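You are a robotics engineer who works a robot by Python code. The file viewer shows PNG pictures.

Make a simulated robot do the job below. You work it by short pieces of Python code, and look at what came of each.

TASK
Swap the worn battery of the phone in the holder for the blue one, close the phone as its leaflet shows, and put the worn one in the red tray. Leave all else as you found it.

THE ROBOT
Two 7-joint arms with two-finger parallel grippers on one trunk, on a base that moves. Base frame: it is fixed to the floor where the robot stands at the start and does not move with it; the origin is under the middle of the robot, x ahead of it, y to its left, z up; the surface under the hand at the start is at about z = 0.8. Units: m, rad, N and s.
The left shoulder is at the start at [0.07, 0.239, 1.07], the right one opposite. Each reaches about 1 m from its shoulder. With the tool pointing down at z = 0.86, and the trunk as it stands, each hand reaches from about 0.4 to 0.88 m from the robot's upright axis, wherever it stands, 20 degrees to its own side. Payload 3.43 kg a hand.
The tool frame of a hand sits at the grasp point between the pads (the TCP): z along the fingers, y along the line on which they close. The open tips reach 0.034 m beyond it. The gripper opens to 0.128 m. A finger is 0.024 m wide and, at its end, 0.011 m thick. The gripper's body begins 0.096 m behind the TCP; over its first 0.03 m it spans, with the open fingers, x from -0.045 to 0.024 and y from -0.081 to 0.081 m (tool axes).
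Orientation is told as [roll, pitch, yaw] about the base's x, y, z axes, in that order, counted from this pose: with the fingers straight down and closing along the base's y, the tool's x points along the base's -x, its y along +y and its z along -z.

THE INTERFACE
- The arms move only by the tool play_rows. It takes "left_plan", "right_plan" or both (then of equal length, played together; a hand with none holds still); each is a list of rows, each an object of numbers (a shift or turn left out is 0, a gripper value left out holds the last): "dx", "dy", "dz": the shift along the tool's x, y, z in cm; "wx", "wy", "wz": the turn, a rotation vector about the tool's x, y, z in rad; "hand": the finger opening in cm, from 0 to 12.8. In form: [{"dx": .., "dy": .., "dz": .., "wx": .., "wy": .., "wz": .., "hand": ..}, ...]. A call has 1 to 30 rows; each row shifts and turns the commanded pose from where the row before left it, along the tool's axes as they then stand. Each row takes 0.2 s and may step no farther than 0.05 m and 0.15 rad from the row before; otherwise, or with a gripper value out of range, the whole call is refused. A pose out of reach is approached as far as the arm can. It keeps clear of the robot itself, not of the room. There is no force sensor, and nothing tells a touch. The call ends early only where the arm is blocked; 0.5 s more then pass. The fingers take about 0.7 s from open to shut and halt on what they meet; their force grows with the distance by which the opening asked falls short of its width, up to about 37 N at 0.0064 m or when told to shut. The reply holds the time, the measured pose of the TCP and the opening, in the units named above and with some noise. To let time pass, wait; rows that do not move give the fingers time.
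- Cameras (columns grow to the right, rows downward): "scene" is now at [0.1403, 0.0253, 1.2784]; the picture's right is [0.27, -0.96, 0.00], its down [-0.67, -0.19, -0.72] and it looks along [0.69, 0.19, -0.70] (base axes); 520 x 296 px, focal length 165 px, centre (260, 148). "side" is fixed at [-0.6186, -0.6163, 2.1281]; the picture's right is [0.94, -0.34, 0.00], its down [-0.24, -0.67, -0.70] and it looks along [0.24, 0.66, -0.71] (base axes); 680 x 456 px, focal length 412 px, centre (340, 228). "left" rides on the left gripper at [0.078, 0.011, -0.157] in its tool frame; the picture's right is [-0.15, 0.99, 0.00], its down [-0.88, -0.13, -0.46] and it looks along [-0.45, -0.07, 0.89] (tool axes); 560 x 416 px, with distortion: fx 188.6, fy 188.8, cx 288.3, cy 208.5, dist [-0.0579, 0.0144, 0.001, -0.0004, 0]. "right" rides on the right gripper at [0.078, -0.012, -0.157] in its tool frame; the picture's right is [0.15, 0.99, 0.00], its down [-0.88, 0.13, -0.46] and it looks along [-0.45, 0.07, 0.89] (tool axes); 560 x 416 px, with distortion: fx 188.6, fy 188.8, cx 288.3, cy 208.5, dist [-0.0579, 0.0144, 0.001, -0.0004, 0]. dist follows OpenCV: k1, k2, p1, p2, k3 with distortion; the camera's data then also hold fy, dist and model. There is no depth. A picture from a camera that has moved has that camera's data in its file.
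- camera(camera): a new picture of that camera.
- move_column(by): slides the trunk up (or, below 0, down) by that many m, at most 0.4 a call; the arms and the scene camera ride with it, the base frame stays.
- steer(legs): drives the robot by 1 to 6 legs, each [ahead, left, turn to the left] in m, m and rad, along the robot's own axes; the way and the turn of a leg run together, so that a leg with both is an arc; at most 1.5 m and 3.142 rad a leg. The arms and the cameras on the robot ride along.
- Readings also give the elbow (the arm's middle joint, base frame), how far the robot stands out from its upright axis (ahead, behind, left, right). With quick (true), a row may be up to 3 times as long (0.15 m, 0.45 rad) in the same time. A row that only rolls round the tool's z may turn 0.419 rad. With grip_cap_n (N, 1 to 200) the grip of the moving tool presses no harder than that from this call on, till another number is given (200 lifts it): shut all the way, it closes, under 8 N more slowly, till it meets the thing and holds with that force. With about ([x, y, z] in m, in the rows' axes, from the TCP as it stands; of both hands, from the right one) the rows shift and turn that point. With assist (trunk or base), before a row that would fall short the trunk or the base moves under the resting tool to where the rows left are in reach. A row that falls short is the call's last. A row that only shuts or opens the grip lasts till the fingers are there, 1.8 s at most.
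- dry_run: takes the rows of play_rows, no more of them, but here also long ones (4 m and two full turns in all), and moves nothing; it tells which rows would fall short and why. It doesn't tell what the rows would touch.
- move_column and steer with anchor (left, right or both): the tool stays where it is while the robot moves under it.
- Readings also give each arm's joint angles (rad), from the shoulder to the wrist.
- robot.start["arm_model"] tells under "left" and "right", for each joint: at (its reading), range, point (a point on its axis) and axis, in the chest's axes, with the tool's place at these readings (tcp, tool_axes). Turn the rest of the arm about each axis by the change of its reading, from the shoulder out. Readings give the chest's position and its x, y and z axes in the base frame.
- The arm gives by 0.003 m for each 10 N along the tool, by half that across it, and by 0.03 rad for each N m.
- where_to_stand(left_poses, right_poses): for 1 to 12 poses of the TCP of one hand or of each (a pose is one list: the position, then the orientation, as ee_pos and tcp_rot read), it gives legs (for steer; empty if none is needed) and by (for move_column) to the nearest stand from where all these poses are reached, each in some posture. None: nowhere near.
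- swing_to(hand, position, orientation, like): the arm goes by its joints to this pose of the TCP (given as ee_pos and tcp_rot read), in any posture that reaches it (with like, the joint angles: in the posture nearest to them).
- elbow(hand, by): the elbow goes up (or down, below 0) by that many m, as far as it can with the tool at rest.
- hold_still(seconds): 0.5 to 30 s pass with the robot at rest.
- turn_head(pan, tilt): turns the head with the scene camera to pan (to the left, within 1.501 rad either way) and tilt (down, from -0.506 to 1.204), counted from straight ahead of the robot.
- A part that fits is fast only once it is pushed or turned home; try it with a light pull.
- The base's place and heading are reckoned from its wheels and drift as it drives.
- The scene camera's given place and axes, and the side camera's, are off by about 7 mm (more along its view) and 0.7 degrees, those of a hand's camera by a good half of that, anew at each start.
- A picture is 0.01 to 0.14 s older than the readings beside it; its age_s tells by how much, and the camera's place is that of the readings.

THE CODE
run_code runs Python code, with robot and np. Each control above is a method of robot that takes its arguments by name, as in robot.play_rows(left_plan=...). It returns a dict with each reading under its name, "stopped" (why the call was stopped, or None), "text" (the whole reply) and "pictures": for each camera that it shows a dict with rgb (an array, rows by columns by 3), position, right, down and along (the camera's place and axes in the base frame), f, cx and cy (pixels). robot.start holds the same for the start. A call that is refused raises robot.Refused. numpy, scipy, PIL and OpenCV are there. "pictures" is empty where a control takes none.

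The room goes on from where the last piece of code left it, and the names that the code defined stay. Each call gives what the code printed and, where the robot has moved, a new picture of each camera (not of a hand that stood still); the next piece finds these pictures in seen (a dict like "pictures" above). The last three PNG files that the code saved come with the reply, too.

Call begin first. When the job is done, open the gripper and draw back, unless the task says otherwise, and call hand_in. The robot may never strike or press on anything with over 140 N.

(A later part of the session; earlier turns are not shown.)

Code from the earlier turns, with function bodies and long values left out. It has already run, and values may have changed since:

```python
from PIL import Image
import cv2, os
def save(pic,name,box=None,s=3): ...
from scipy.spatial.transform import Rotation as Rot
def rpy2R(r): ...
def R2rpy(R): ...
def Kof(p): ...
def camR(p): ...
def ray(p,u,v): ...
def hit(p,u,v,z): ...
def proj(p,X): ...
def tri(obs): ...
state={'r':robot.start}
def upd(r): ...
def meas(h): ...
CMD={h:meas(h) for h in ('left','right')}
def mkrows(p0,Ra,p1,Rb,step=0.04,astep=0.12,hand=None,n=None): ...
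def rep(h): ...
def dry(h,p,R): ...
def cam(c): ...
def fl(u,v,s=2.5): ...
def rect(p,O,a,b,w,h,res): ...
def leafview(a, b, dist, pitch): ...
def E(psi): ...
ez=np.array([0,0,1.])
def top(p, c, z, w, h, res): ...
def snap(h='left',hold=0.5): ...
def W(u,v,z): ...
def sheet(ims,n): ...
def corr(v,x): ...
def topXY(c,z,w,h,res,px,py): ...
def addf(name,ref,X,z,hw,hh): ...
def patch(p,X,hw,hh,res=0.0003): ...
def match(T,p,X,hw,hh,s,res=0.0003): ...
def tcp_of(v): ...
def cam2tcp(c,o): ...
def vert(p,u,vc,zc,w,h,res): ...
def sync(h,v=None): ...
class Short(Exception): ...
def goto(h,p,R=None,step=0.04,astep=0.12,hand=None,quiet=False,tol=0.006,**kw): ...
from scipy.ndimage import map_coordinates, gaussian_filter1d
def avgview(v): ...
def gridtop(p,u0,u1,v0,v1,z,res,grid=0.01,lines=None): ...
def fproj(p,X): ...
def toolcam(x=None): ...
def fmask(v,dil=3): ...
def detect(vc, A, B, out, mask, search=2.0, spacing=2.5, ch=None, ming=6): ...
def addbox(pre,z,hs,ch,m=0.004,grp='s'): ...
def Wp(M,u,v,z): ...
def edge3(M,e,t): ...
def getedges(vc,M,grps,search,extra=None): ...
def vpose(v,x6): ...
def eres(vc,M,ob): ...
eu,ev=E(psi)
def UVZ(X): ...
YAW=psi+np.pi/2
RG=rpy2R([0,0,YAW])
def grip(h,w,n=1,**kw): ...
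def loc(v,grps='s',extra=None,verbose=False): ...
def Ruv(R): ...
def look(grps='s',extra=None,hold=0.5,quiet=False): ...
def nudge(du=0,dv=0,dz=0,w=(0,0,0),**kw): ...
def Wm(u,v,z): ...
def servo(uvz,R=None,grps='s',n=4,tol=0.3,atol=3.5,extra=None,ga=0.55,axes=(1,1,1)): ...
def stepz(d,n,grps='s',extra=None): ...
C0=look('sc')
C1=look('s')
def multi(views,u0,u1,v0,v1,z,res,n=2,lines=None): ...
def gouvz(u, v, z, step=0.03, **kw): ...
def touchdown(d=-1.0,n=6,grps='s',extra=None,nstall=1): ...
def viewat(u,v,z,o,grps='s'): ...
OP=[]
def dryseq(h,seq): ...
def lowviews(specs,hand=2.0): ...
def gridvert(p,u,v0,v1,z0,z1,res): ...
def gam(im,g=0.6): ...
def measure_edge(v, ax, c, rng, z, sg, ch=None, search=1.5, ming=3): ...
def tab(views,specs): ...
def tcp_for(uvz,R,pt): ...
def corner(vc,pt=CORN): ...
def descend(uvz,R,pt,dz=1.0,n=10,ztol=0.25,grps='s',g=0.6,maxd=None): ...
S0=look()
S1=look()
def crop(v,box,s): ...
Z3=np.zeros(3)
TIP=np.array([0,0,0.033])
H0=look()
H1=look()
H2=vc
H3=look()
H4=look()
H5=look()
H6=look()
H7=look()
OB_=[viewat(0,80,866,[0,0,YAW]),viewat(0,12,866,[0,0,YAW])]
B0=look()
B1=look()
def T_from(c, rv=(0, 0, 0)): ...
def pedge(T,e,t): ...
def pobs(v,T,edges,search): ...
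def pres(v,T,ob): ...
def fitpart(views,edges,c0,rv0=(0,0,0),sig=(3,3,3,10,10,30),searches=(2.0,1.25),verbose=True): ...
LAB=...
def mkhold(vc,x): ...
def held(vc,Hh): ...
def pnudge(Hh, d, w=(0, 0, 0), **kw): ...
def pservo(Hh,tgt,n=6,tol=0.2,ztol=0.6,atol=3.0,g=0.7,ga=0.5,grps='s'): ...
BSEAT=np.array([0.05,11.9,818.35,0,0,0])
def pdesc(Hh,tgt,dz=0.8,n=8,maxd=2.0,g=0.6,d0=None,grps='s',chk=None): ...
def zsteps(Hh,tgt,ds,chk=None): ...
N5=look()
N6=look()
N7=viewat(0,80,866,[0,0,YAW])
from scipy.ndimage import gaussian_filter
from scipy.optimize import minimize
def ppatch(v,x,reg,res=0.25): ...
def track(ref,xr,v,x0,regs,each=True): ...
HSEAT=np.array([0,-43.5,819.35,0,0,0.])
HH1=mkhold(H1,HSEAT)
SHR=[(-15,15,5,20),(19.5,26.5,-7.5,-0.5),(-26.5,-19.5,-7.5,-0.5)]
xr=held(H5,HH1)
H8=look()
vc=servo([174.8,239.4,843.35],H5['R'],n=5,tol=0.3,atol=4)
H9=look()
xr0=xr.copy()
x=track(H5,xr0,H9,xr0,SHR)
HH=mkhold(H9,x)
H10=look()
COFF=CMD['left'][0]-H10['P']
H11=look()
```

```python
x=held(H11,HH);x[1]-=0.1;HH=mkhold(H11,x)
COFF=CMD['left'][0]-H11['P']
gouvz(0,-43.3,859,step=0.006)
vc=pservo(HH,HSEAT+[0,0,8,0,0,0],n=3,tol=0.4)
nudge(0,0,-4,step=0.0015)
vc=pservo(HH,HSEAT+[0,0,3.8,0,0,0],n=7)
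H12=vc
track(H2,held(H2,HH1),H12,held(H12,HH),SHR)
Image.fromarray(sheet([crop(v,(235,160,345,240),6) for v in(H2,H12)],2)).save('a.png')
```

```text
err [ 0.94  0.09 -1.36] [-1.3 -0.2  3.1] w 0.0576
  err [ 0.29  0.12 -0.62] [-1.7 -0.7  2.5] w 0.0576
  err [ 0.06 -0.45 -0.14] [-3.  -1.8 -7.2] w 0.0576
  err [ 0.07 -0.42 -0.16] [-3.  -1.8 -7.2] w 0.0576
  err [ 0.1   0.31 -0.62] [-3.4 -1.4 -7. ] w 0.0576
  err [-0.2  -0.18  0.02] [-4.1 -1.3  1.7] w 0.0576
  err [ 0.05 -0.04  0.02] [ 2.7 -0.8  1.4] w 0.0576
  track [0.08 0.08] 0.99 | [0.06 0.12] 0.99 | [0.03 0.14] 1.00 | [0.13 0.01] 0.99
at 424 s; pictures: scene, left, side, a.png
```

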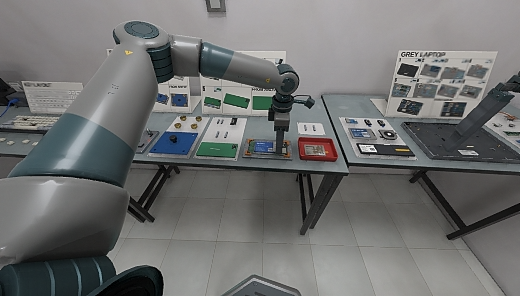

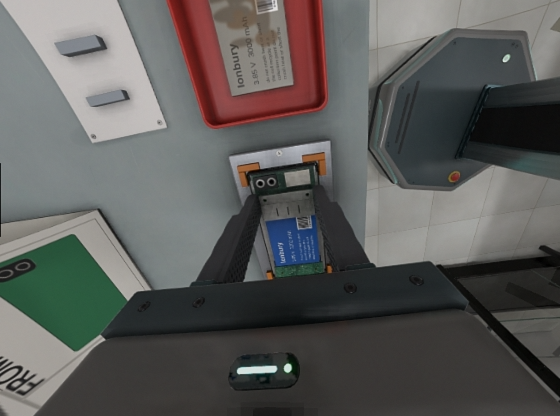

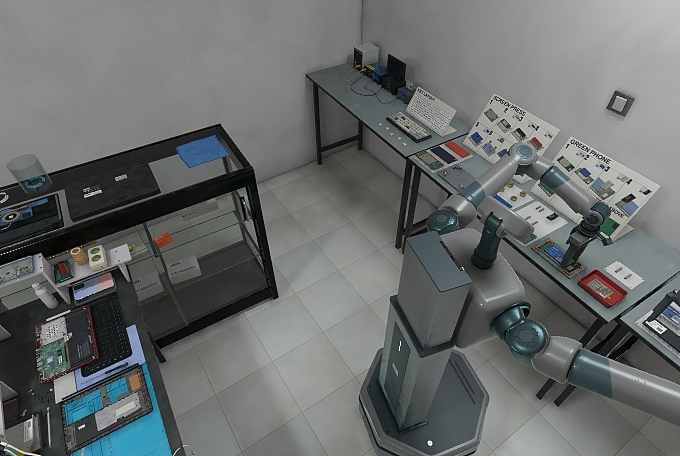

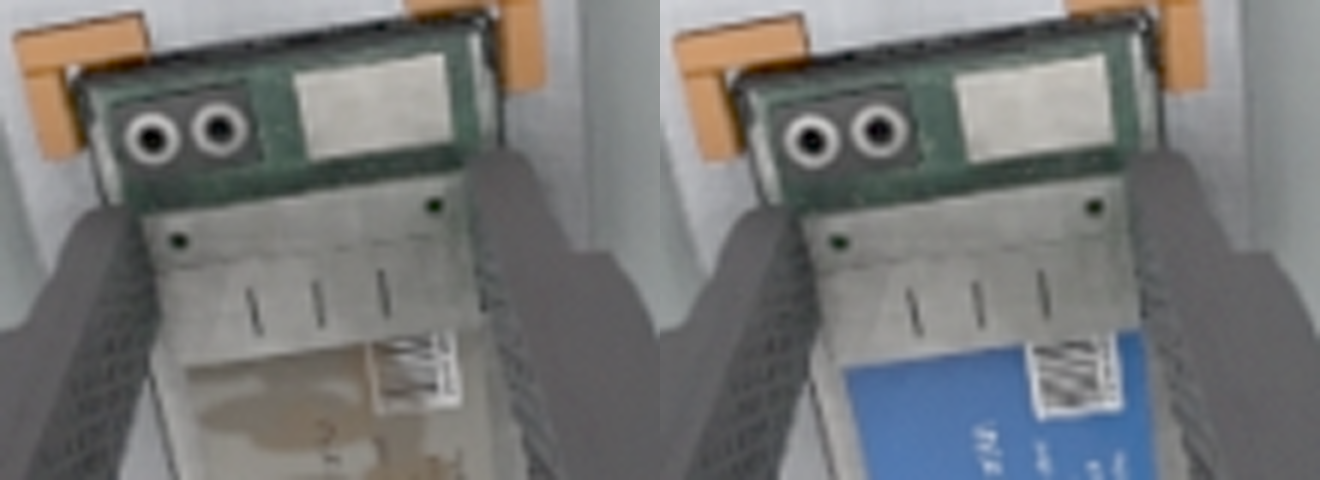

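```python
vc=pdesc(HH,HSEAT,n=9,maxd=1.8)
H13=vc
track(H1,HSEAT,H13,HSEAT,SHR)
Image.fromarray(sheet([crop(v,(235,160,345,240),6) for v in(H1,H13)],2)).save('a.png')
```

```text
off [-0.34  0.17  2.84] [-3.3  0.9 -2.2] lag -0.11 w 0.0576 
 off [0.33 0.   1.71] [-3.7  0.6 -1. ] lag -0.43 w 0.0576 
 off [ 0.03 -0.04  0.81] [-3.6  0.7 -1.5] lag -0.54 w 0.0576 
 off [-0.18 -0.13 -0.22] [-3.6  0.6 -2.1] lag -0.76 w 0.0576 
 off [-0.09 -0.04 -0.15] [-3.5  0.6 -2. ] lag 0.11 w 0.0576 
 off [ 0.12 -0.03 -0.15] [-0.3  0.7 -2.3] lag 0.90 w 0.0576 
 off [ 0.12 -0.15 -0.29] [-0.1  1.1 -1.4] lag 1.57 w 0.0576 
 off [ 0.11 -0.12 -0.29] [-0.1  1.1 -1.2] lag 2.37 w 0.0576 
  track [ 0.11 -0.15] 0.99 | [ 0.16 -0.15] 0.99 | [-0.06 -0.25] 1.00 | [ 0.22 -0.04] 0.99
at 432 s; pictures: scene, left, side, a.png
```

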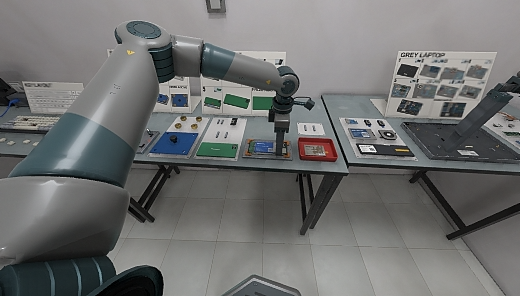

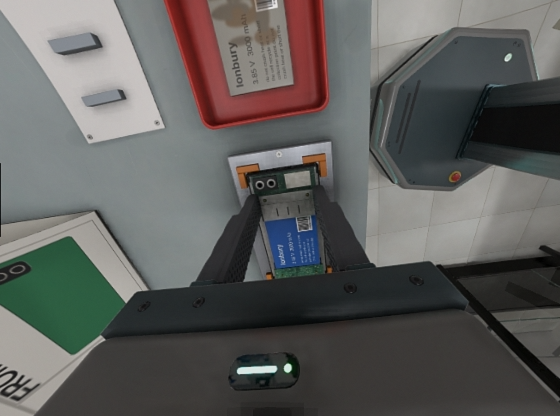

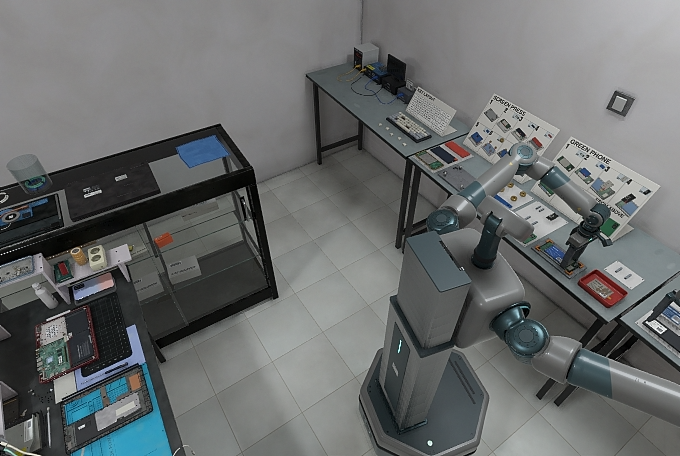

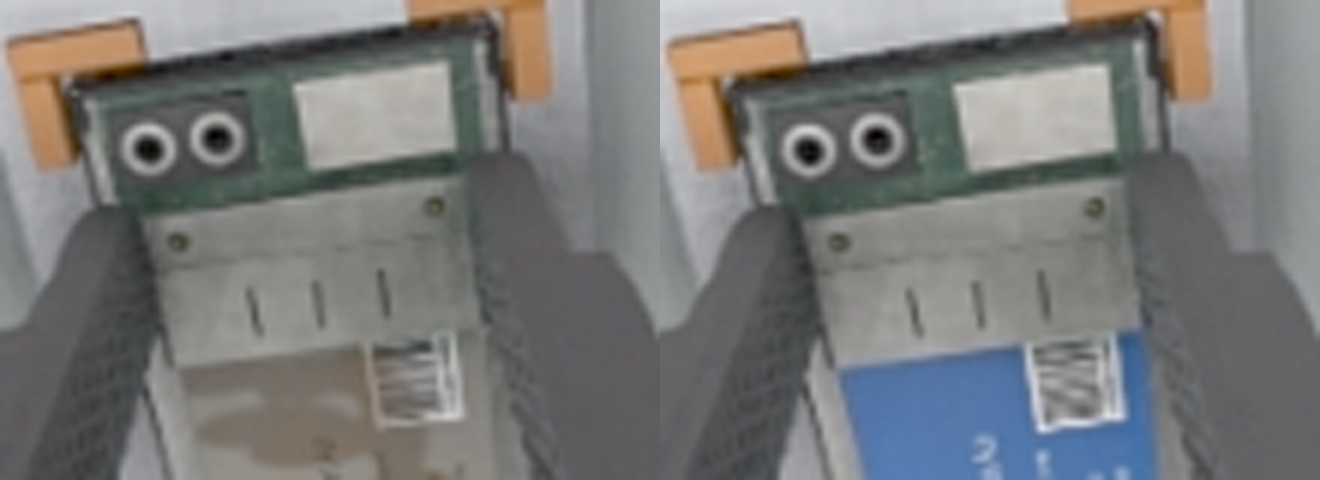

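```python
vc=zsteps(HH,HSEAT,[-1.0,2,1.6,0.6,0.6,0.3])
vc=zsteps(HH,HSEAT,[-3.5,1.8])
grip('left',0.065)
H14=look();track(H0,HSEAT,H14,HSEAT,SHR)
nudge(0,0,9,step=0.003)
def press(u,v,ztop,depth=3.8,R=None):
    # shut fingertips: touch down on a part, push to the given lag, draw back
    R=RG if R is None else R
    vc=servo([u,v,ztop+33+3.5],R,n=2,tol=0.6,atol=7)
    d0=vc['P'][2]*1000-CMD['left'][0][2]*1000;tot=0
    for i in range(10):
        nudge(0,0,-1.2);tot+=1.2;vc=look(quiet=True);d=vc['P'][2]*1000-CMD['left'][0][2]*1000-d0
        print('  tip',corner(vc,TIP).round(2),Ruv(vc['R']).round(1),'lag %.2f'%d)
        if d>depth: break
    nudge(0,0,tot+3,step=0.003)
    return vc
grip('left',0.0,grip_cap_n=18)
vc=press(0,-44,819.35)
```

```text
off [ 0.1  -0.13 -0.3 ] [-2.   1.  -1.2] lag 3.35 w 0.0576 
 off [ 0.05 -0.3  -0.34] [-3.8  1.9 -0.1] lag 1.32 w 0.0576 
 off [ 0.04 -0.29 -0.38] [-3.3  2.1 -0.1] lag -0.33 w 0.0576 
 off [ 0.52  0.36 -0.08] [-3.8  1.3 -1.3] lag -0.62 w 0.0576 
 off [0.05 0.15 1.19] [-3.1  1.2 -1.7] lag 0.04 w 0.0576 
 off [0.1  0.13 1.14] [-3.2  1.2 -1.7] lag -0.30 w 0.0576 
 off [ 0.03  0.12 -0.17] [-2.7  1.1 -1.8] lag 1.89 w 0.0576 
 off [ 0.02  0.11 -0.15] [-2.7  1.1 -1.8] lag 0.11 w 0.0576 
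 loc n 75 med 0.04 dx [ 0.4  0.7  0.3  0.  -0.3  0.4] sd [0.12 0.14 0.2  0.75 0.71 0.71]
 TCP uvz [ -0.2  -43.22 848.51] rot [-2.9 -0.1 -2. ] | cmd [ -0.28 -42.26 847.03] [-8.5 -2.6 -2.3] w 0.0658
  track [0.1  0.37] 0.99 | [0.12 0.35] 0.98 | [-0.01  0.28] 1.00 | [0.17 0.49] 0.99
  servo err [-0.21 -0.25 -2.67] [-1.1 -1.7  3.1]
  servo err [ 0.01 -0.11  0.41] [-1.  -2.1  3.1]
  tip [ -0.44 -42.97 821.33] [ 0.5  1.7 -2.5] lag 0.09
  tip [  0.18 -43.1  820.6 ] [ 0.8  2.5 -1.8] lag 0.56
  tip [ -0.09 -42.96 819.37] [-0.4  1.4 -3.2] lag 0.54
  tip [  0.35 -43.36 818.9 ] [-0.4  1.5 -2.2] lag 1.26
  tip [  0.32 -43.32 818.85] [-0.  -0.1 -2.2] lag 2.41
  tip [  0.35 -43.37 819.09] [ 0.5  0.3 -1.6] lag 3.85
at 452 s; pictures: scene, left, side
```

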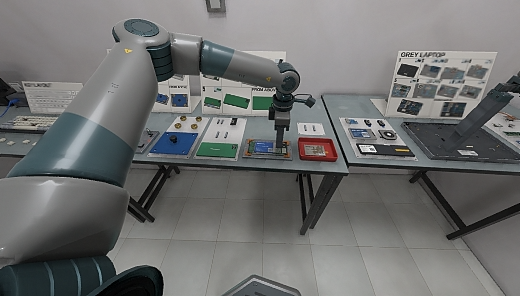

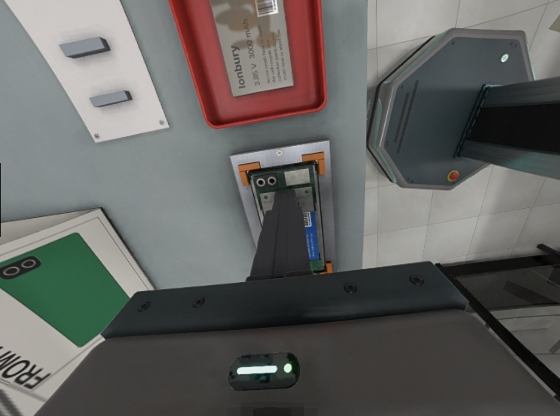

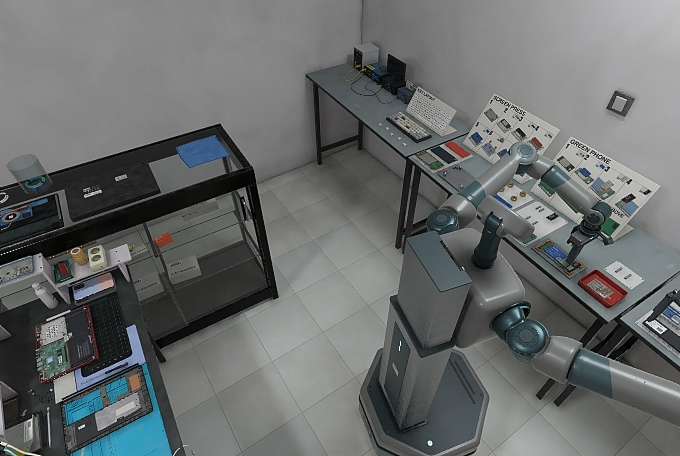

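```python
grip('left',0.064)
vc=servo([0,-43.3,853],RG,n=2,tol=0.4,atol=4)
ds=[vc['P'][2]*1000-CMD['left'][0][2]*1000]
for k in range(3):
    e=np.array([0,-43.3])-UVZ(vc['P'])[:2]*1000
    nudge(.5*e[0],.5*e[1],-0.95);vc=look(quiet=True);ds.append(vc['P'][2]*1000-CMD['left'][0][2]*1000);print(UVZ(vc['P'])*1000,ds[-1])
state['d0']=np.mean(ds)
H15=vc;x=track(H0,HSEAT,H15,HSEAT,SHR)
grip('left',0.0,grip_cap_n=18)
H16=look();x=track(H1,HSEAT,H16,HSEAT,SHR)
HH2=mkhold(H16,x);print('lag',H16['P'][2]*1000-CMD['left'][0][2]*1000-state['d0'])
vc=zsteps(HH2,HSEAT,[0.4,0.4,0.4,0.3])
```

```text
servo err [ 0.88 -0.03 -5.6 ] [2.4 3.4 3.8]
  servo err [-0.37 -0.09 -0.25] [3.4 3.8 3.6]
[  0.0684 -43.1407 852.4005] 1.3550193597428688
[ -0.321  -43.206  851.6687] 1.5732286847409114
[  0.477  -43.3448 850.8553] 1.709789834836556
  track [0.08 0.46] 0.98 | [0.14 0.31] 0.98 | [0.05 0.47] 0.99 | [-0.04  0.5 ] 0.99
 loc n 76 med 0.05 dx [-0.5  0.2 -0.7  0.3  0.7 -0.3] sd [0.12 0.14 0.2  0.75 0.71 0.71]
 TCP uvz [ -0.12 -43.68 850.98] rot [ 0.4  2.4 -2.7] | cmd [  0.23 -42.67 849.15] [-7.2 -0.7  1.5] w 0.0576
  track [0.   0.02] 0.99 | [ 0.03 -0.01] 0.99 | [-0.13 -0.01] 0.99 | [0.07 0.06] 1.00
lag 0.36513339552703883
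 off [ 0.01  0.03 -0.05] [ 0.1  0.4 -0. ] lag -0.09 w 0.0576 
 off [ 0.01  0.03 -0.05] [ 0.1  0.5 -0. ] lag -0.49 w 0.0576 
 off [0.   0.03 0.64] [ 0.2  0.8 -0.2] lag -0.19 w 0.0576 
 off [-0.    0.03  0.7 ] [ 0.1  0.7 -0.1] lag -0.43 w 0.0576
at 462 s; pictures: scene, left, side
```

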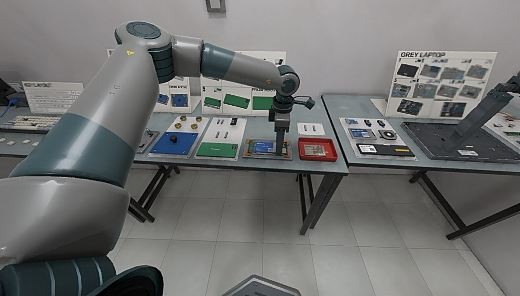

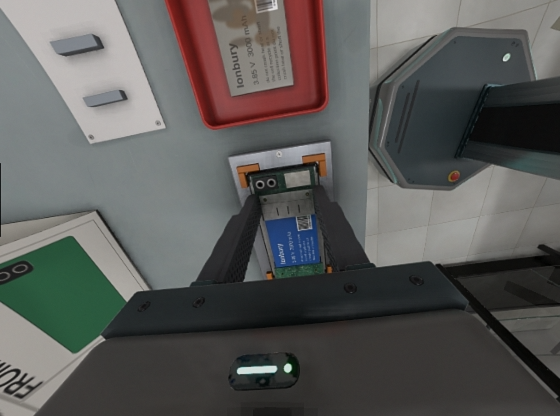

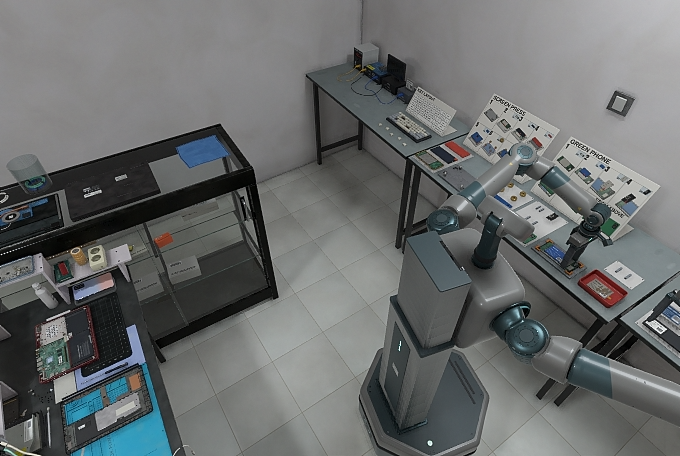

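```python
H17=vc
print('now, in hand slip');track(H16,held(H16,HH2),H17,held(H17,HH2),SHR)
PHR=[(5,31,-73,-59),(-29,-1,-74,-56)];P0=np.array([0,0,818.5,0,0,0.])
print('phone H0->H1');track(H0,P0,H1,P0,PHR)
print('shield H0->H1');track(H0,HSEAT,H1,HSEAT,SHR)
print('shield OP7->H0');track(OP[7],HSEAT,H0,HSEAT,SHR)
SSEAT=np.array([0,60,819.15,0,0,0.]);SPR=[(-13,13,-2,13)]
print('phone S0->S1');track(S0,P0,S1,P0,PHR)
print('speaker S0->S1');track(S0,SSEAT,S1,SSEAT,SPR)
print('phone B0->B1');track(B0,P0,B1,P0,PHR)
print('batt B0->B1');track(B0,BSEAT,B1,BSEAT,[(-26,-5,-37,-12)])
CSEAT=np.array([0,0,820.4,0,0,0.]);CVR=[(4,33,-76,-57),(-7,7,-12,30)]
print('cover C0->C1');track(C0,CSEAT,C1,CSEAT,CVR)
```

```text
now, in hand slip
  track [-0.07 -0.31] 0.99 | [-0.09 -0.36] 1.00 | [ 0.02 -0.32] 1.00 | [-0.12 -0.29] 0.99
phone H0->H1
  track [0.03 0.18] 1.00 | [0.01 0.15] 1.00 | [0.05 0.21] 1.00
shield H0->H1
  track [-0.01  0.28] 0.94 | [0.11 0.26] 0.99 | [0.14 0.28] 0.95 | [-0.46  0.32] 0.92
shield OP7->H0
  track [-0.04  0.08] 0.98 | [-0.08  0.12] 0.98 | [-0.12  0.13] 0.97 | [0.09 0.05] 0.98
phone S0->S1
  track [ 0.03 -0.01] 1.00 | [ 0.02 -0.  ] 1.00 | [ 0.05 -0.01] 1.00
speaker S0->S1
  track [-0.06 -0.07] 1.00 | [-0.06 -0.07] 1.00
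phone B0->B1
  track [-0.04 -0.01] 0.99 | [-0.06  0.02] 1.00 | [-0.04 -0.02] 0.99
batt B0->B1
  track [-0.13 -0.04] 0.98 | [-0.13 -0.04] 0.98
cover C0->C1
  track [-0.03  0.  ] 0.99 | [-0.   -0.01] 0.99 | [-0.09  0.04] 1.00
at 462 s; pictures: none, as the robot has not moved
```

```python
print('phone H16->H17');track(H16,P0,H17,P0,PHR)
print('shield static');track(H16,HSEAT,H17,HSEAT,SHR)
print(H16['q'],H17['q'],H16['tp'],H17['tp'],UVZ(H16['P'])*1000,UVZ(H17['P'])*1000)
# raw pixel shifts
def pshift(a,b,box):
    A=a['rgb'][box[1]:box[3],box[0]:box[2]].astype(np.float32).mean(2);B=b['rgb'][box[1]:box[3],box[0]:box[2]].astype(np.float32).mean(2)
    w=np.eye(2,3,dtype=np.float32);cv2.findTransformECC(A,B,w,cv2.MOTION_TRANSLATION,(3,100,1e-6),None,3);return w[:,2].round(2)
for n,b in dict(lens=(250,168,318,190),shield=(268,196,310,217),mat2=(50,30,135,115),tray=(190,90,335,135),finger=(225,190,260,225)).items(): print(n,pshift(H16,H17,b))
```

```text
phone H16->H17
  track [-0.03 -0.02] 1.00 | [-0.04 -0.02] 1.00 | [-0.03 -0.01] 1.00
shield static
  track [-0.01  0.  ] 0.99 | [-0.03  0.01] 1.00 | [ 0.16 -0.03] 1.00 | [-0.15  0.02] 0.99
[1.873, 0.403, -1.974, 1.672, -1.314, 1.271, -0.206] [1.873, 0.403, -1.972, 1.67, -1.311, 1.272, -0.206] [0.6211 0.0918 0.8522] [0.6204 0.0915 0.8521] [ -0.1187 -43.6781 850.9826] [ -0.1021 -43.6748 851.6869]
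lens [ 0.06 -0.23]
shield [ 0.02 -0.35]
mat2 [0.62 0.24]
tray [0.2  0.02]
finger [ 0.1 -0.1]
at 462 s; pictures: none, as the robot has not moved
```

```python
grip('left',0.063)
ds=[]
vc=servo([0,-43.5,850.0],RG,n=4,tol=0.3,atol=4)
state['d0']=1.45
H18=look();x=track(H0,HSEAT,H18,HSEAT,SHR)
grip('left',0.0,grip_cap_n=18)
H19=look();x=track(H1,HSEAT,H19,HSEAT,SHR)
def pulltest(ref,x0,regs,ds,stop=True):
    for dz in ds:
        nudge(0,0,dz);vc=look(quiet=True);d=vc['P'][2]*1000-CMD['left'][0][2]*1000
        print('hand moved',((UVZ(vc['P'])-UVZ(ref['P']))*1000).round(2),'d %.2f'%d,'w',vc['w'],vc['q'])
        a=track(ref,P0,vc,P0,PHR,False)-P0;b=track(ref,x0,vc,x0,regs,False)-x0
        print('     part vs phone',(b-a)[:2].round(2))
        if stop and abs((b-a)[1])>0.25: break
    return vc
vc=pulltest(H19,HSEAT,SHR,[0.5,0.5,0.4,0.4,0.4])
```

```text
servo err [-0.57  0.05 -1.89] [-1.8 -3.3  3.5]
  servo err [ 0.64 -0.75 -0.91] [ 1.4  1.5 -1.9]
  servo err [-0.19  0.33 -0.05] [ 1.4  0.9 -2. ]
  servo err [-0.17  0.26 -0.12] [ 1.5  0.9 -2.1]
 loc n 76 med 0.06 dx [ 0.4  0.4  0.2 -0.2 -0.4  0.3] sd [0.12 0.14 0.2  0.75 0.71 0.71]
 TCP uvz [  0.22 -43.74 850.1 ] rot [-1.5 -0.9  2.1] | cmd [  0.13 -42.99 848.22] [-7.2 -2.6  2.3] w 0.0627
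  track [0.07 0.24] 0.99 | [0.14 0.29] 0.99 | [-0.03  0.09] 1.00 | [0.02 0.38] 1.00
 loc n 76 med 0.04 dx [ 0.6 -0.3 -0.3 -0.   0.1 -0.4] sd [0.12 0.14 0.2  0.75 0.71 0.71]
 TCP uvz [  0.33 -43.71 850.01] rot [-0.7  1.5  2.1] | cmd [  0.13 -42.99 848.22] [-7.2 -2.6  2.3] w 0.0578
  track [0.6  0.03] 0.99 | [0.5  0.09] 0.99 | [ 0.66 -0.11] 0.99 | [0.79 0.15] 0.99
hand moved [-0.01 -0.01  0.02] d 1.31 w 0.0578 [1.871, 0.403, -1.974, 1.67, -1.314, 1.271, -0.201]
  track [-0.01  0.01] 1.00
  track [-0.    0.01] 1.00
     part vs phone [0. 0.]
hand moved [-0.27 -0.09  0.2 ] d 0.99 w 0.0578 [1.871, 0.405, -1.974, 1.674, -1.318, 1.269, -0.197]
  track [-0.02  0.04] 1.00
  track [-0.19 -0.01] 1.00
     part vs phone [-0.17 -0.04]
hand moved [-0.08  0.26  1.54] d 1.93 w 0.0578 [1.873, 0.407, -1.972, 1.674, -1.316, 1.271, -0.199]
  track [ 0.11 -0.08] 0.99
  track [0.04 1.05] 0.99
     part vs phone [-0.07  1.13]
at 471 s; pictures: scene, side
```

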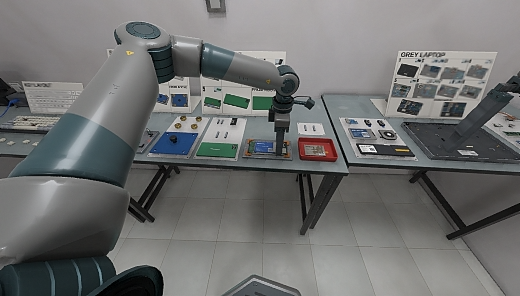

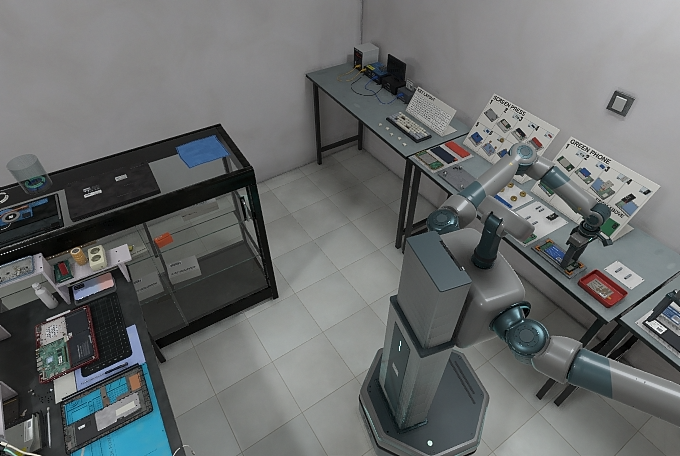

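```python
import datetime;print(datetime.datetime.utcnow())
HH3=mkhold(H19,HSEAT+[0.55,0.03,0,0,0,0]);HT=HSEAT+[0,-0.1,0,0,0,0]
vc=pservo(HH3,HT+[0,0,1.0,0,0,0],n=4,tol=0.2,ztol=0.7,atol=5)
vc=pdesc(HH3,HT,n=5,maxd=1.2,dz=0.7)
track(H1,HSEAT,vc,HSEAT,SHR)
grip('left',0.064)
H20=look();track(H0,HSEAT,H20,HSEAT,SHR)
nudge(0,0,9,step=0.003)
grip('left',0.0,grip_cap_n=18)
vc=press(0,-46,819.0,depth=6.0)
grip('left',0.063)
H21=look();track(H0,HSEAT,H21,HSEAT,SHR)
```

```text
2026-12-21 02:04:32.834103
  err [-0.66 -0.55 -0.71] [-0.2  0.3 -1.2] w 0.0578
  err [ 0.59 -0.17  0.84] [-0.9  2.7 -2.2] w 0.0578
  err [0.36 0.46 0.94] [-1.1  1.7 -1.1] w 0.0578
  err [-0.46  0.5   0.11] [ 0.2  1.6 -1.5] w 0.0578
  err [ 0.01 -0.29 -0.3 ] [ 0.4  1.2 -1.8] w 0.0578
 off [-0.04  0.34  1.33] [-0.3 -1.1  1.8] lag 0.69 w 0.0578 
 off [0.54 0.34 0.57] [ 0.1 -0.9  1.1] lag 0.63 w 0.0578 
 off [ 0.29  0.29 -0.25] [-0.3 -1.   1.3] lag 0.51 w 0.0578 
 off [ 0.01 -0.47  0.05] [ 0.9 -0.6  0.9] lag 1.51 w 0.0578 
  track [-0.02 -0.58] 0.99 | [-0.04 -0.43] 0.98 | [ 0.02 -0.72] 1.00 | [-0.03 -0.46] 0.99
 loc n 75 med 0.05 dx [-0.5  0.5  0.2 -0.1 -0.2  0.4] sd [0.13 0.14 0.21 0.76 0.71 0.71]
 TCP uvz [ -0.1  -44.56 848.66] rot [1.  0.  1.3] | cmd [ -0.45 -43.6  847.57] [-7.2 -1.2  2.3] w 0.0656
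  track [ 0.2  -0.27] 0.98 | [ 0.24 -0.12] 0.97 | [ 0.25 -0.39] 1.00 | [ 0.09 -0.23] 0.99
  servo err [-0.37 -1.74 -2.72] [ 0.3 -2.  -2.7]
  servo err [ 0.03  0.07 -0.16] [-0.8 -1.4 -2.7]
  tip [ -0.42 -46.08 821.7 ] [1.3 0.8 2.2] lag 0.25
  tip [ -0.46 -45.49 820.  ] [ 0.3 -0.9  2.4] lag -0.26
  tip [ -0.79 -45.69 819.55] [-0.2  2.1  3.1] lag 0.49
  tip [ -0.49 -45.39 819.24] [1.3 2.2 3.3] lag 1.38
  tip [ -0.5  -45.42 819.21] [3.  0.3 3.4] lag 2.55
  tip [ -0.51 -45.3  819.13] [ 1.9 -1.6  1.9] lag 3.68
left t 493.6 pos [0.6194 0.0902 0.8523] rpy [-0.002 -0.001  1.768] w 0.0001 err mm [-0.  -0.7  6.4] ang [0.008 0.002 0.001] stop None
SHORT t: 493.6
left_ee_pos: [0.6194, 0.0902, 0.8523]
left_tcp_rot: [-0.002, -0.001, 1.768]
left_grip_width: 0.0001
left_joint angles: [1.878, 0.398, -1.979, 1.67, -1.311, 1.267, -0.197]
left_elbow: [0.4608, 0.3775, 1.1849]
right_ee_pos: [0.4969, -0.358, 1.0606]
right_tcp_rot: [0.0, 0.003, 0.001]
right_grip_width: 0.1282
right_joint angles: [2.059, 1.052, -1.567, 1.932, -1.183, 1.878, -2.203]
right_elbow: [0.2824, -0.5954, 1.1853]
left joints allow a turn about the tool's z of: [2.793, -3.491]
trunk travel left (down, up): [-0.55, 0.39]
robot x, y, heading: [-0.0018, 0.0025, 0.003]
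stands out: [0.688, 0.299, 0.456, 0.67]
chest position: [0.0043, -0.001, 1.0722]
chest axes: [[1.0, 0.0, -0.0032], [0.0, 1.0, 0.001], [0.0032, -0.001, 1.0]]
head pan, tilt: [0.274, 0.764]
Traceback (most recent call last):
  File "code64", line 11, in <module>
    vc=press(0,-46,819.0,depth=6.0)
  File "code59", line 13, in press
    nudge(0,0,-1.2);tot+=1.2;vc=look(quiet=True);d=vc['P'][2]*1000-CMD['left'][0][2]*1000-d0
    ~~~~~^^^^^^^^^^
  File "code19", line 25, in nudge
    return goto('left',p+(du*eu+dv*ev+dz*ez)/1000,Rot.from_rotvec(wv).as_matrix()@R,**kw)
  File "code15", line 24, in goto
    rep(h);print('SHORT',r['text']); CMD[h]=meas(h); raise Short()
                                                     ^^^^^^^^^^^^^
Short
at 494 s; pictures: scene, left, side
```

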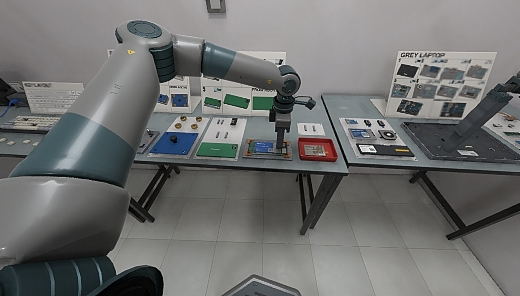

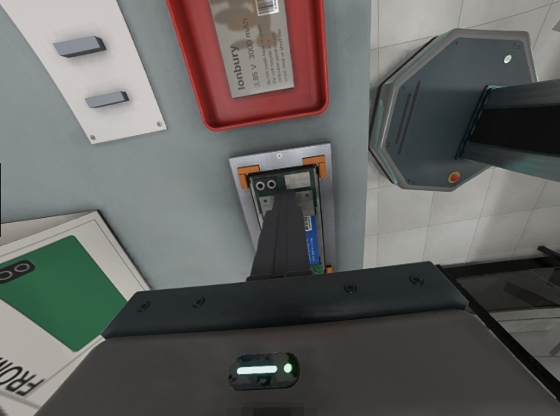

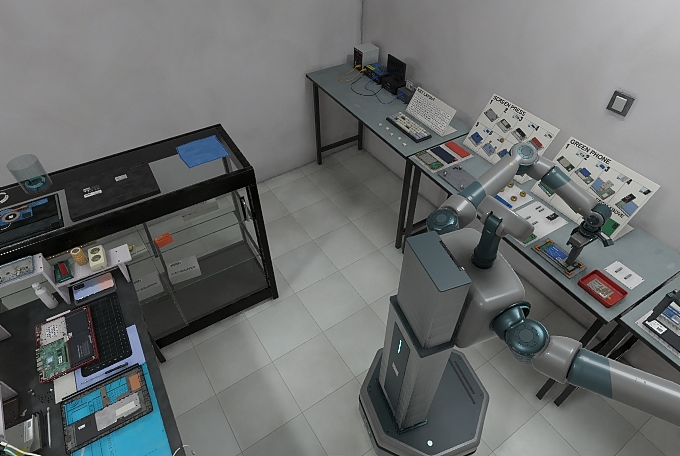

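```python
p_,R_=CMD['left'];CMD['left']=(p_-np.array([0,-0.0007,0.0064]),Rot.from_rotvec([-0.008,-0.002,-0.001]).as_matrix()@R_)
def nudge(du=0,dv=0,dz=0,w=(0,0,0),**kw):
    p,R=CMD['left'];wv=(w[0]*eu+w[1]*ev+w[2]*ez)/1000
    kw.setdefault('quiet',True);kw.setdefault('tol',0.014)
    return goto('left',p+(du*eu+dv*ev+dz*ez)/1000,Rot.from_rotvec(wv).as_matrix()@R,**kw)
vc=look()
nudge(0,0,-1.2);vc=look()
nudge(0,0,13,step=0.003)
grip('left',0.063)
H21=look();track(H0,HSEAT,H21,HSEAT,SHR);track(H0,P0,H21,P0,PHR)
```

```text
loc n 77 med 0.05 dx [ 0.1 -0.   0.1 -0.2 -0.1  0.1] sd [0.12 0.14 0.2  0.75 0.71 0.7 ]
 TCP uvz [ -0.58 -45.36 852.21] rot [ 1.6 -1.9  2. ] | cmd [ -0.76 -45.05 845.9 ] [-7.2 -2.4  0.5] w 0.0001
 loc n 77 med 0.04 dx [ 0.1  0.5  0.3 -0.1 -0.2  0.4] sd [0.12 0.14 0.21 0.75 0.71 0.7 ]
 TCP uvz [ -0.57 -45.27 852.02] rot [ 0.5 -2.2  2. ] | cmd [ -0.76 -45.05 844.7 ] [-7.2 -2.4  0.5] w 0.0001
 loc n 78 med 0.03 dx [ 0.1 -0.6 -0.1 -0.1  0.1 -0.3] sd [0.12 0.14 0.21 0.75 0.71 0.7 ]
 TCP uvz [ -0.85 -45.97 859.27] rot [2.3 2.5 2.6] | cmd [ -0.76 -45.05 857.7 ] [-7.2 -2.4  0.5] w 0.0632
  track [0.08 0.13] 0.98 | [0.08 0.23] 0.98 | [0.01 0.04] 0.99 | [0.16 0.19] 0.98
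  track [0.07 0.13] 0.99 | [0.07 0.12] 0.99 | [0.05 0.15] 0.99
at 498 s; pictures: scene, left, side
```

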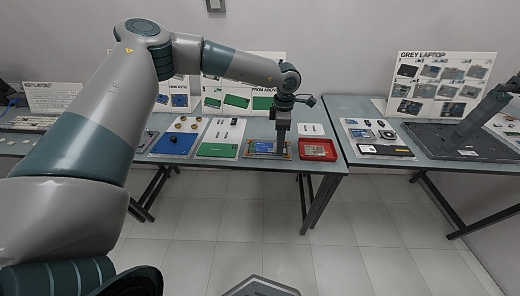

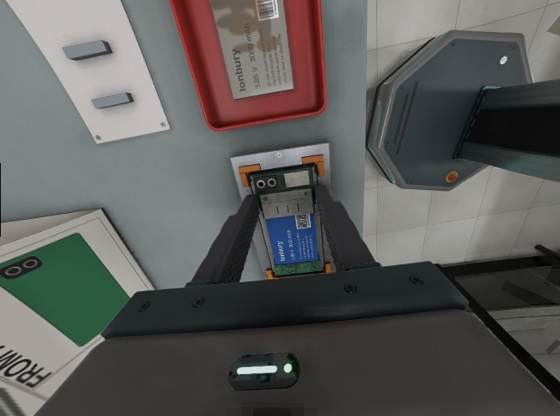

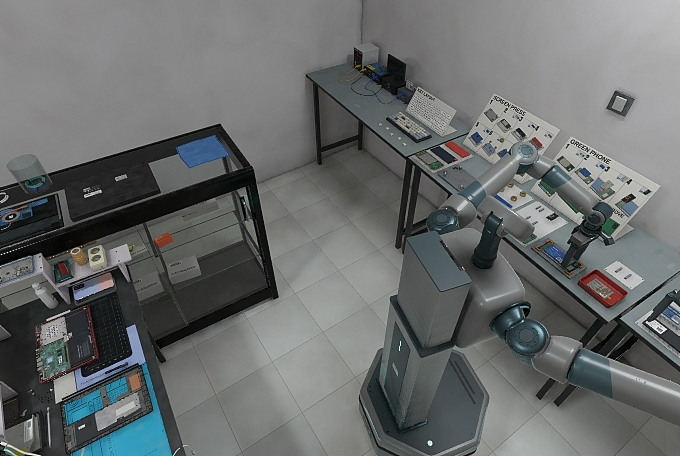

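```python
import io,contextlib
def rel(ref,v,x0,regs):
    with contextlib.redirect_stdout(io.StringIO()):
        a=track(ref,P0,v,P0,PHR,False)-P0;b=track(ref,x0,v,x0,regs,False)-x0
    return (b-a)[:2].round(2)
for n,v in dict(H1=H1,H13=H13,H14=H14,H15=H15,H16=H16,H17=H17,H18=H18,H19=H19,H20=H20,H21=H21).items():
    print(n,rel(H0,v,HSEAT,SHR[:1]),rel(H1,v,HSEAT,SHR[:1]),rel(H0,v,HSEAT,SHR[1:]))
for n,v in dict(B1=B1,N5=N5,N6=N6).items(): print(n,rel(B0,v,BSEAT,[(-26,-5,-37,-12)]))
for n,v in dict(B0=B0,N5=N5,H20=H20,H21=H21,H18=H18).items(): print(n,fitpart([v],LAB[:2]+LAB[3:],BSEAT[:3],sig=(3,3,.01,.1,.1,.1),verbose=False)[:2].round(2))
```

```text
H1 [0.08 0.08] [0. 0.] [-0.16  0.1 ]
H13 [0.12 0.07] [ 0.04 -0.02] [-0.19  0.11]
H14 [0.11 0.21] [0.03 0.18] [0.06 0.25]
H15 [0.05 0.02] [-0.03  0.02] [-0.08  0.19]
H16 [0.04 0.14] [-0.02  0.02] [-0.28  0.17]
H17 [0.05 0.17] [-0.02  0.05] [-0.19  0.18]
H18 [0.05 0.07] [-0.03  0.01] [-0.1   0.02]
H19 [0.61 0.16] [0.54 0.06] [0.6  0.13]
H20 [ 0.13 -0.28] [ 0.05 -0.39] [ 0.03 -0.46]
H21 [0.01 0.1 ] [-0.06  0.01] [ 0.02 -0.03]
B1 [-0.09 -0.03]
N5 [-0.19  0.18]
N6 [-0.19  0.22]
B0 [ 0.1  12.11]
N5 [-0.05 12.1 ]
H20 [ 0.03 12.7 ]
H21 [-0.02 12.64]
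H18 [-0.06 12.67]
at 498 s; pictures: none, as the robot has not moved
```

```python
nudge(0,0,6)
COFF=CMD['left'][0]-look(quiet=True)['P']
gouvz(0,12,862,step=0.02)
Q0=look()
grip('left',0.0,grip_cap_n=18)
vc=press(0,10,818.3,depth=5.0)
grip('left',0.063)
nudge(0,0,4)
Q1=look()
BR_=[(-26,-5,-37,-12),(12,24,0,36)]
print(rel(N6,Q0,BSEAT,BR_),rel(N6,Q1,BSEAT,BR_),rel(Q0,Q1,BSEAT,BR_),'shield',rel(Q0,Q1,HSEAT,SHR))
for v in (Q0,Q1): fitpart([v],LAB[:2]+LAB[3:],BSEAT[:3],sig=(3,3,.01,.1,.1,.1))
```

```text
loc n 65 med 0.06 dx [ 0.5  0.3 -0.4  0.4  0.6 -0. ] sd [0.11 0.09 0.17 0.72 0.66 0.67]
 TCP uvz [ -1.24  11.71 863.3 ] rot [2.2 2.1 3.5] | cmd [ -0.84  13.09 861.69] [-7.2 -2.4  0.5] w 0.0632
  servo err [ 1.38 -2.03 -8.1 ] [-2.7 -0.6 -2.7]
  servo err [-0.25  0.08 -1.75] [-3.6 -0.6 -2.2]
  servo err [-0.57 -0.4   0.14] [ 5.5 -0.2  7.8]
  tip [  0.3   10.3  820.82] [-4.8  0.5 -6.8] lag 0.36
  tip [  1.03  10.5  819.87] [-5.3  0.6 -6.9] lag 0.61
  tip [  0.49  10.35 818.37] [-4.9  0.1 -5.5] lag 0.31
  tip [  0.49  10.34 818.36] [-4.7 -0.2 -5.5] lag 1.50
  tip [  0.5   10.35 818.05] [-3.3 -2.1 -5.5] lag 2.39
  tip [  0.52  10.35 818.21] [-1.7 -1.9 -5.4] lag 3.75
  tip [  0.52  10.35 818.21] [-1.6 -2.  -5.4] lag 4.95
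  tip [  0.52  10.35 818.21] [-1.6 -2.  -5.4] lag 6.15
 loc n 65 med 0.04 dx [-0.  -0.4  0.7 -0.3 -0.2 -0. ] sd [0.11 0.09 0.17 0.73 0.66 0.67]
 TCP uvz [ -0.02  10.4  860.18] rot [-2.3  1.1 -5. ] | cmd [  0.12  11.44 860.31] [-10.7  -2.4  -2.2] w 0.0628
[0.09 0.04] [ 0.02 -0.19] [-0.11 -0.17] shield [ 0.05 -0.1 ]
 part [ -0.09  12.23 818.35  -0.    -0.    -0.  ] sd [0.09 0.17 0.01 0.1  0.1  0.1 ]
 part [ -0.05  12.15 818.35   0.    -0.    -0.  ] sd [0.09 0.17 0.01 0.1  0.1  0.1 ]
at 517 s; pictures: scene, left, side
```

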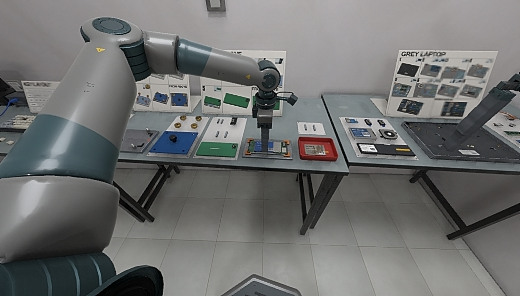

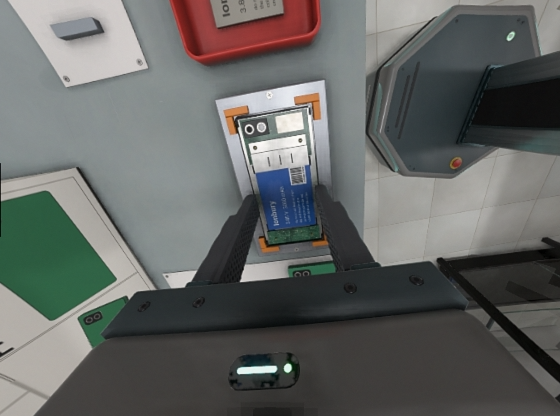

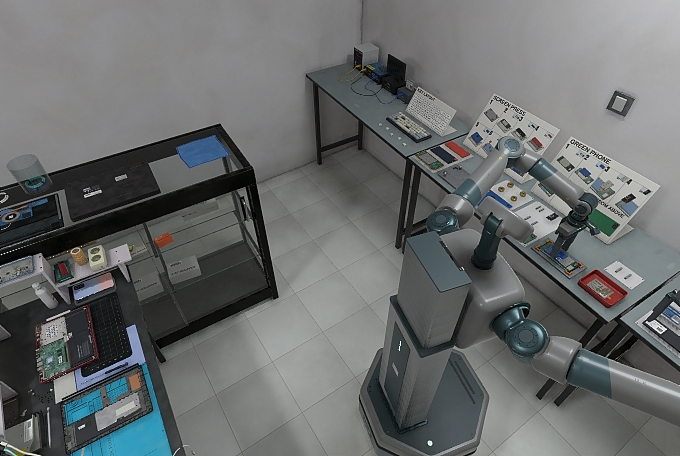

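```python
grip('left',0.066)
Q2=servo(UVZ(N6['P'])*1000,N6['R'],n=3,tol=0.5,atol=4)
COFF=CMD['left'][0]-Q2['P']
Q3=viewat(0,80,866,[0,0,YAW])
for a,b in((N6,Q2),(N7,Q3)):
    track(a,P0,b,P0,PHR);track(a,BSEAT,b,BSEAT,[(-26,-5,-29,-12),(12,24,0,36),(-2,10,-16,36)])
for v in (N6,Q2,N7,Q3,OB_[0],OB_[1]): fitpart([v],LAB[:2]+LAB[3:],BSEAT[:3],sig=(3,3,.01,.1,.1,.1))
Image.fromarray(multi([OP[0],Q3],-0.05,0.05,-0.09,0.09,0.8188,0.00014,n=1)).save('a.png')
```

```text
servo err [-0.23  1.49  6.06] [6.5 6.1 2. ]
  servo err [ 0.12 -0.37  0.08] [ 4.9 -0.9 -3.5]
  servo err [ 0.16 -0.34  0.12] [ 4.9 -1.  -3.5]
  servo err [-0.07  0.21 -0.21] [ 4.9 -0.9 -3.5]
 loc n 76 med 0.05 dx [ 0.5 -0.2  0.1 -0.2  0.   0.4] sd [0.09 0.1  0.15 0.72 0.74 0.5 ]
 TCP uvz [  0.21  79.73 866.71] rot [ 6.6  1.  -0.9] | cmd [  0.2   80.16 865.06] [0. 0. 0.] w 0.1274
  track [ 0.07 -0.  ] 0.99 | [0.07 0.03] 1.00 | [ 0.06 -0.03] 0.98
  track [0.1  0.09] 0.93 | [0.19 0.19] 0.88 | [0.06 0.06] 0.99 | [ 0.02 -0.12] 0.92
  track [-0.06  0.04] 1.00 | [-0.06  0.02] 1.00 | [-0.03  0.05] 0.99
  track [-0.03 -0.01] 0.97 | [-0.04  0.02] 0.97 | [ 0.03 -0.06] 0.99 | [-0.08 -0.03] 0.95
 part [ -0.05  12.2  818.35  -0.    -0.     0.  ] sd [0.09 0.19 0.01 0.1  0.1  0.1 ]
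 part [ -0.03  12.3  818.35  -0.     0.    -0.  ] sd [0.09 0.17 0.01 0.1  0.1  0.1 ]
 part [ -0.06  12.06 818.35   0.    -0.     0.  ] sd [0.08 0.12 0.01 0.1  0.1  0.1 ]
 part [ -0.08  12.06 818.35   0.    -0.     0.  ] sd [0.08 0.13 0.01 0.1  0.1  0.1 ]
 part [  0.04  11.99 818.35   0.    -0.     0.  ] sd [0.07 0.13 0.01 0.1  0.1  0.1 ]
 part [  0.11  12.07 818.35  -0.     0.     0.  ] sd [0.09 0.16 0.01 0.1  0.1  0.1 ]
at 524 s; pictures: scene, left, side, a.png
```

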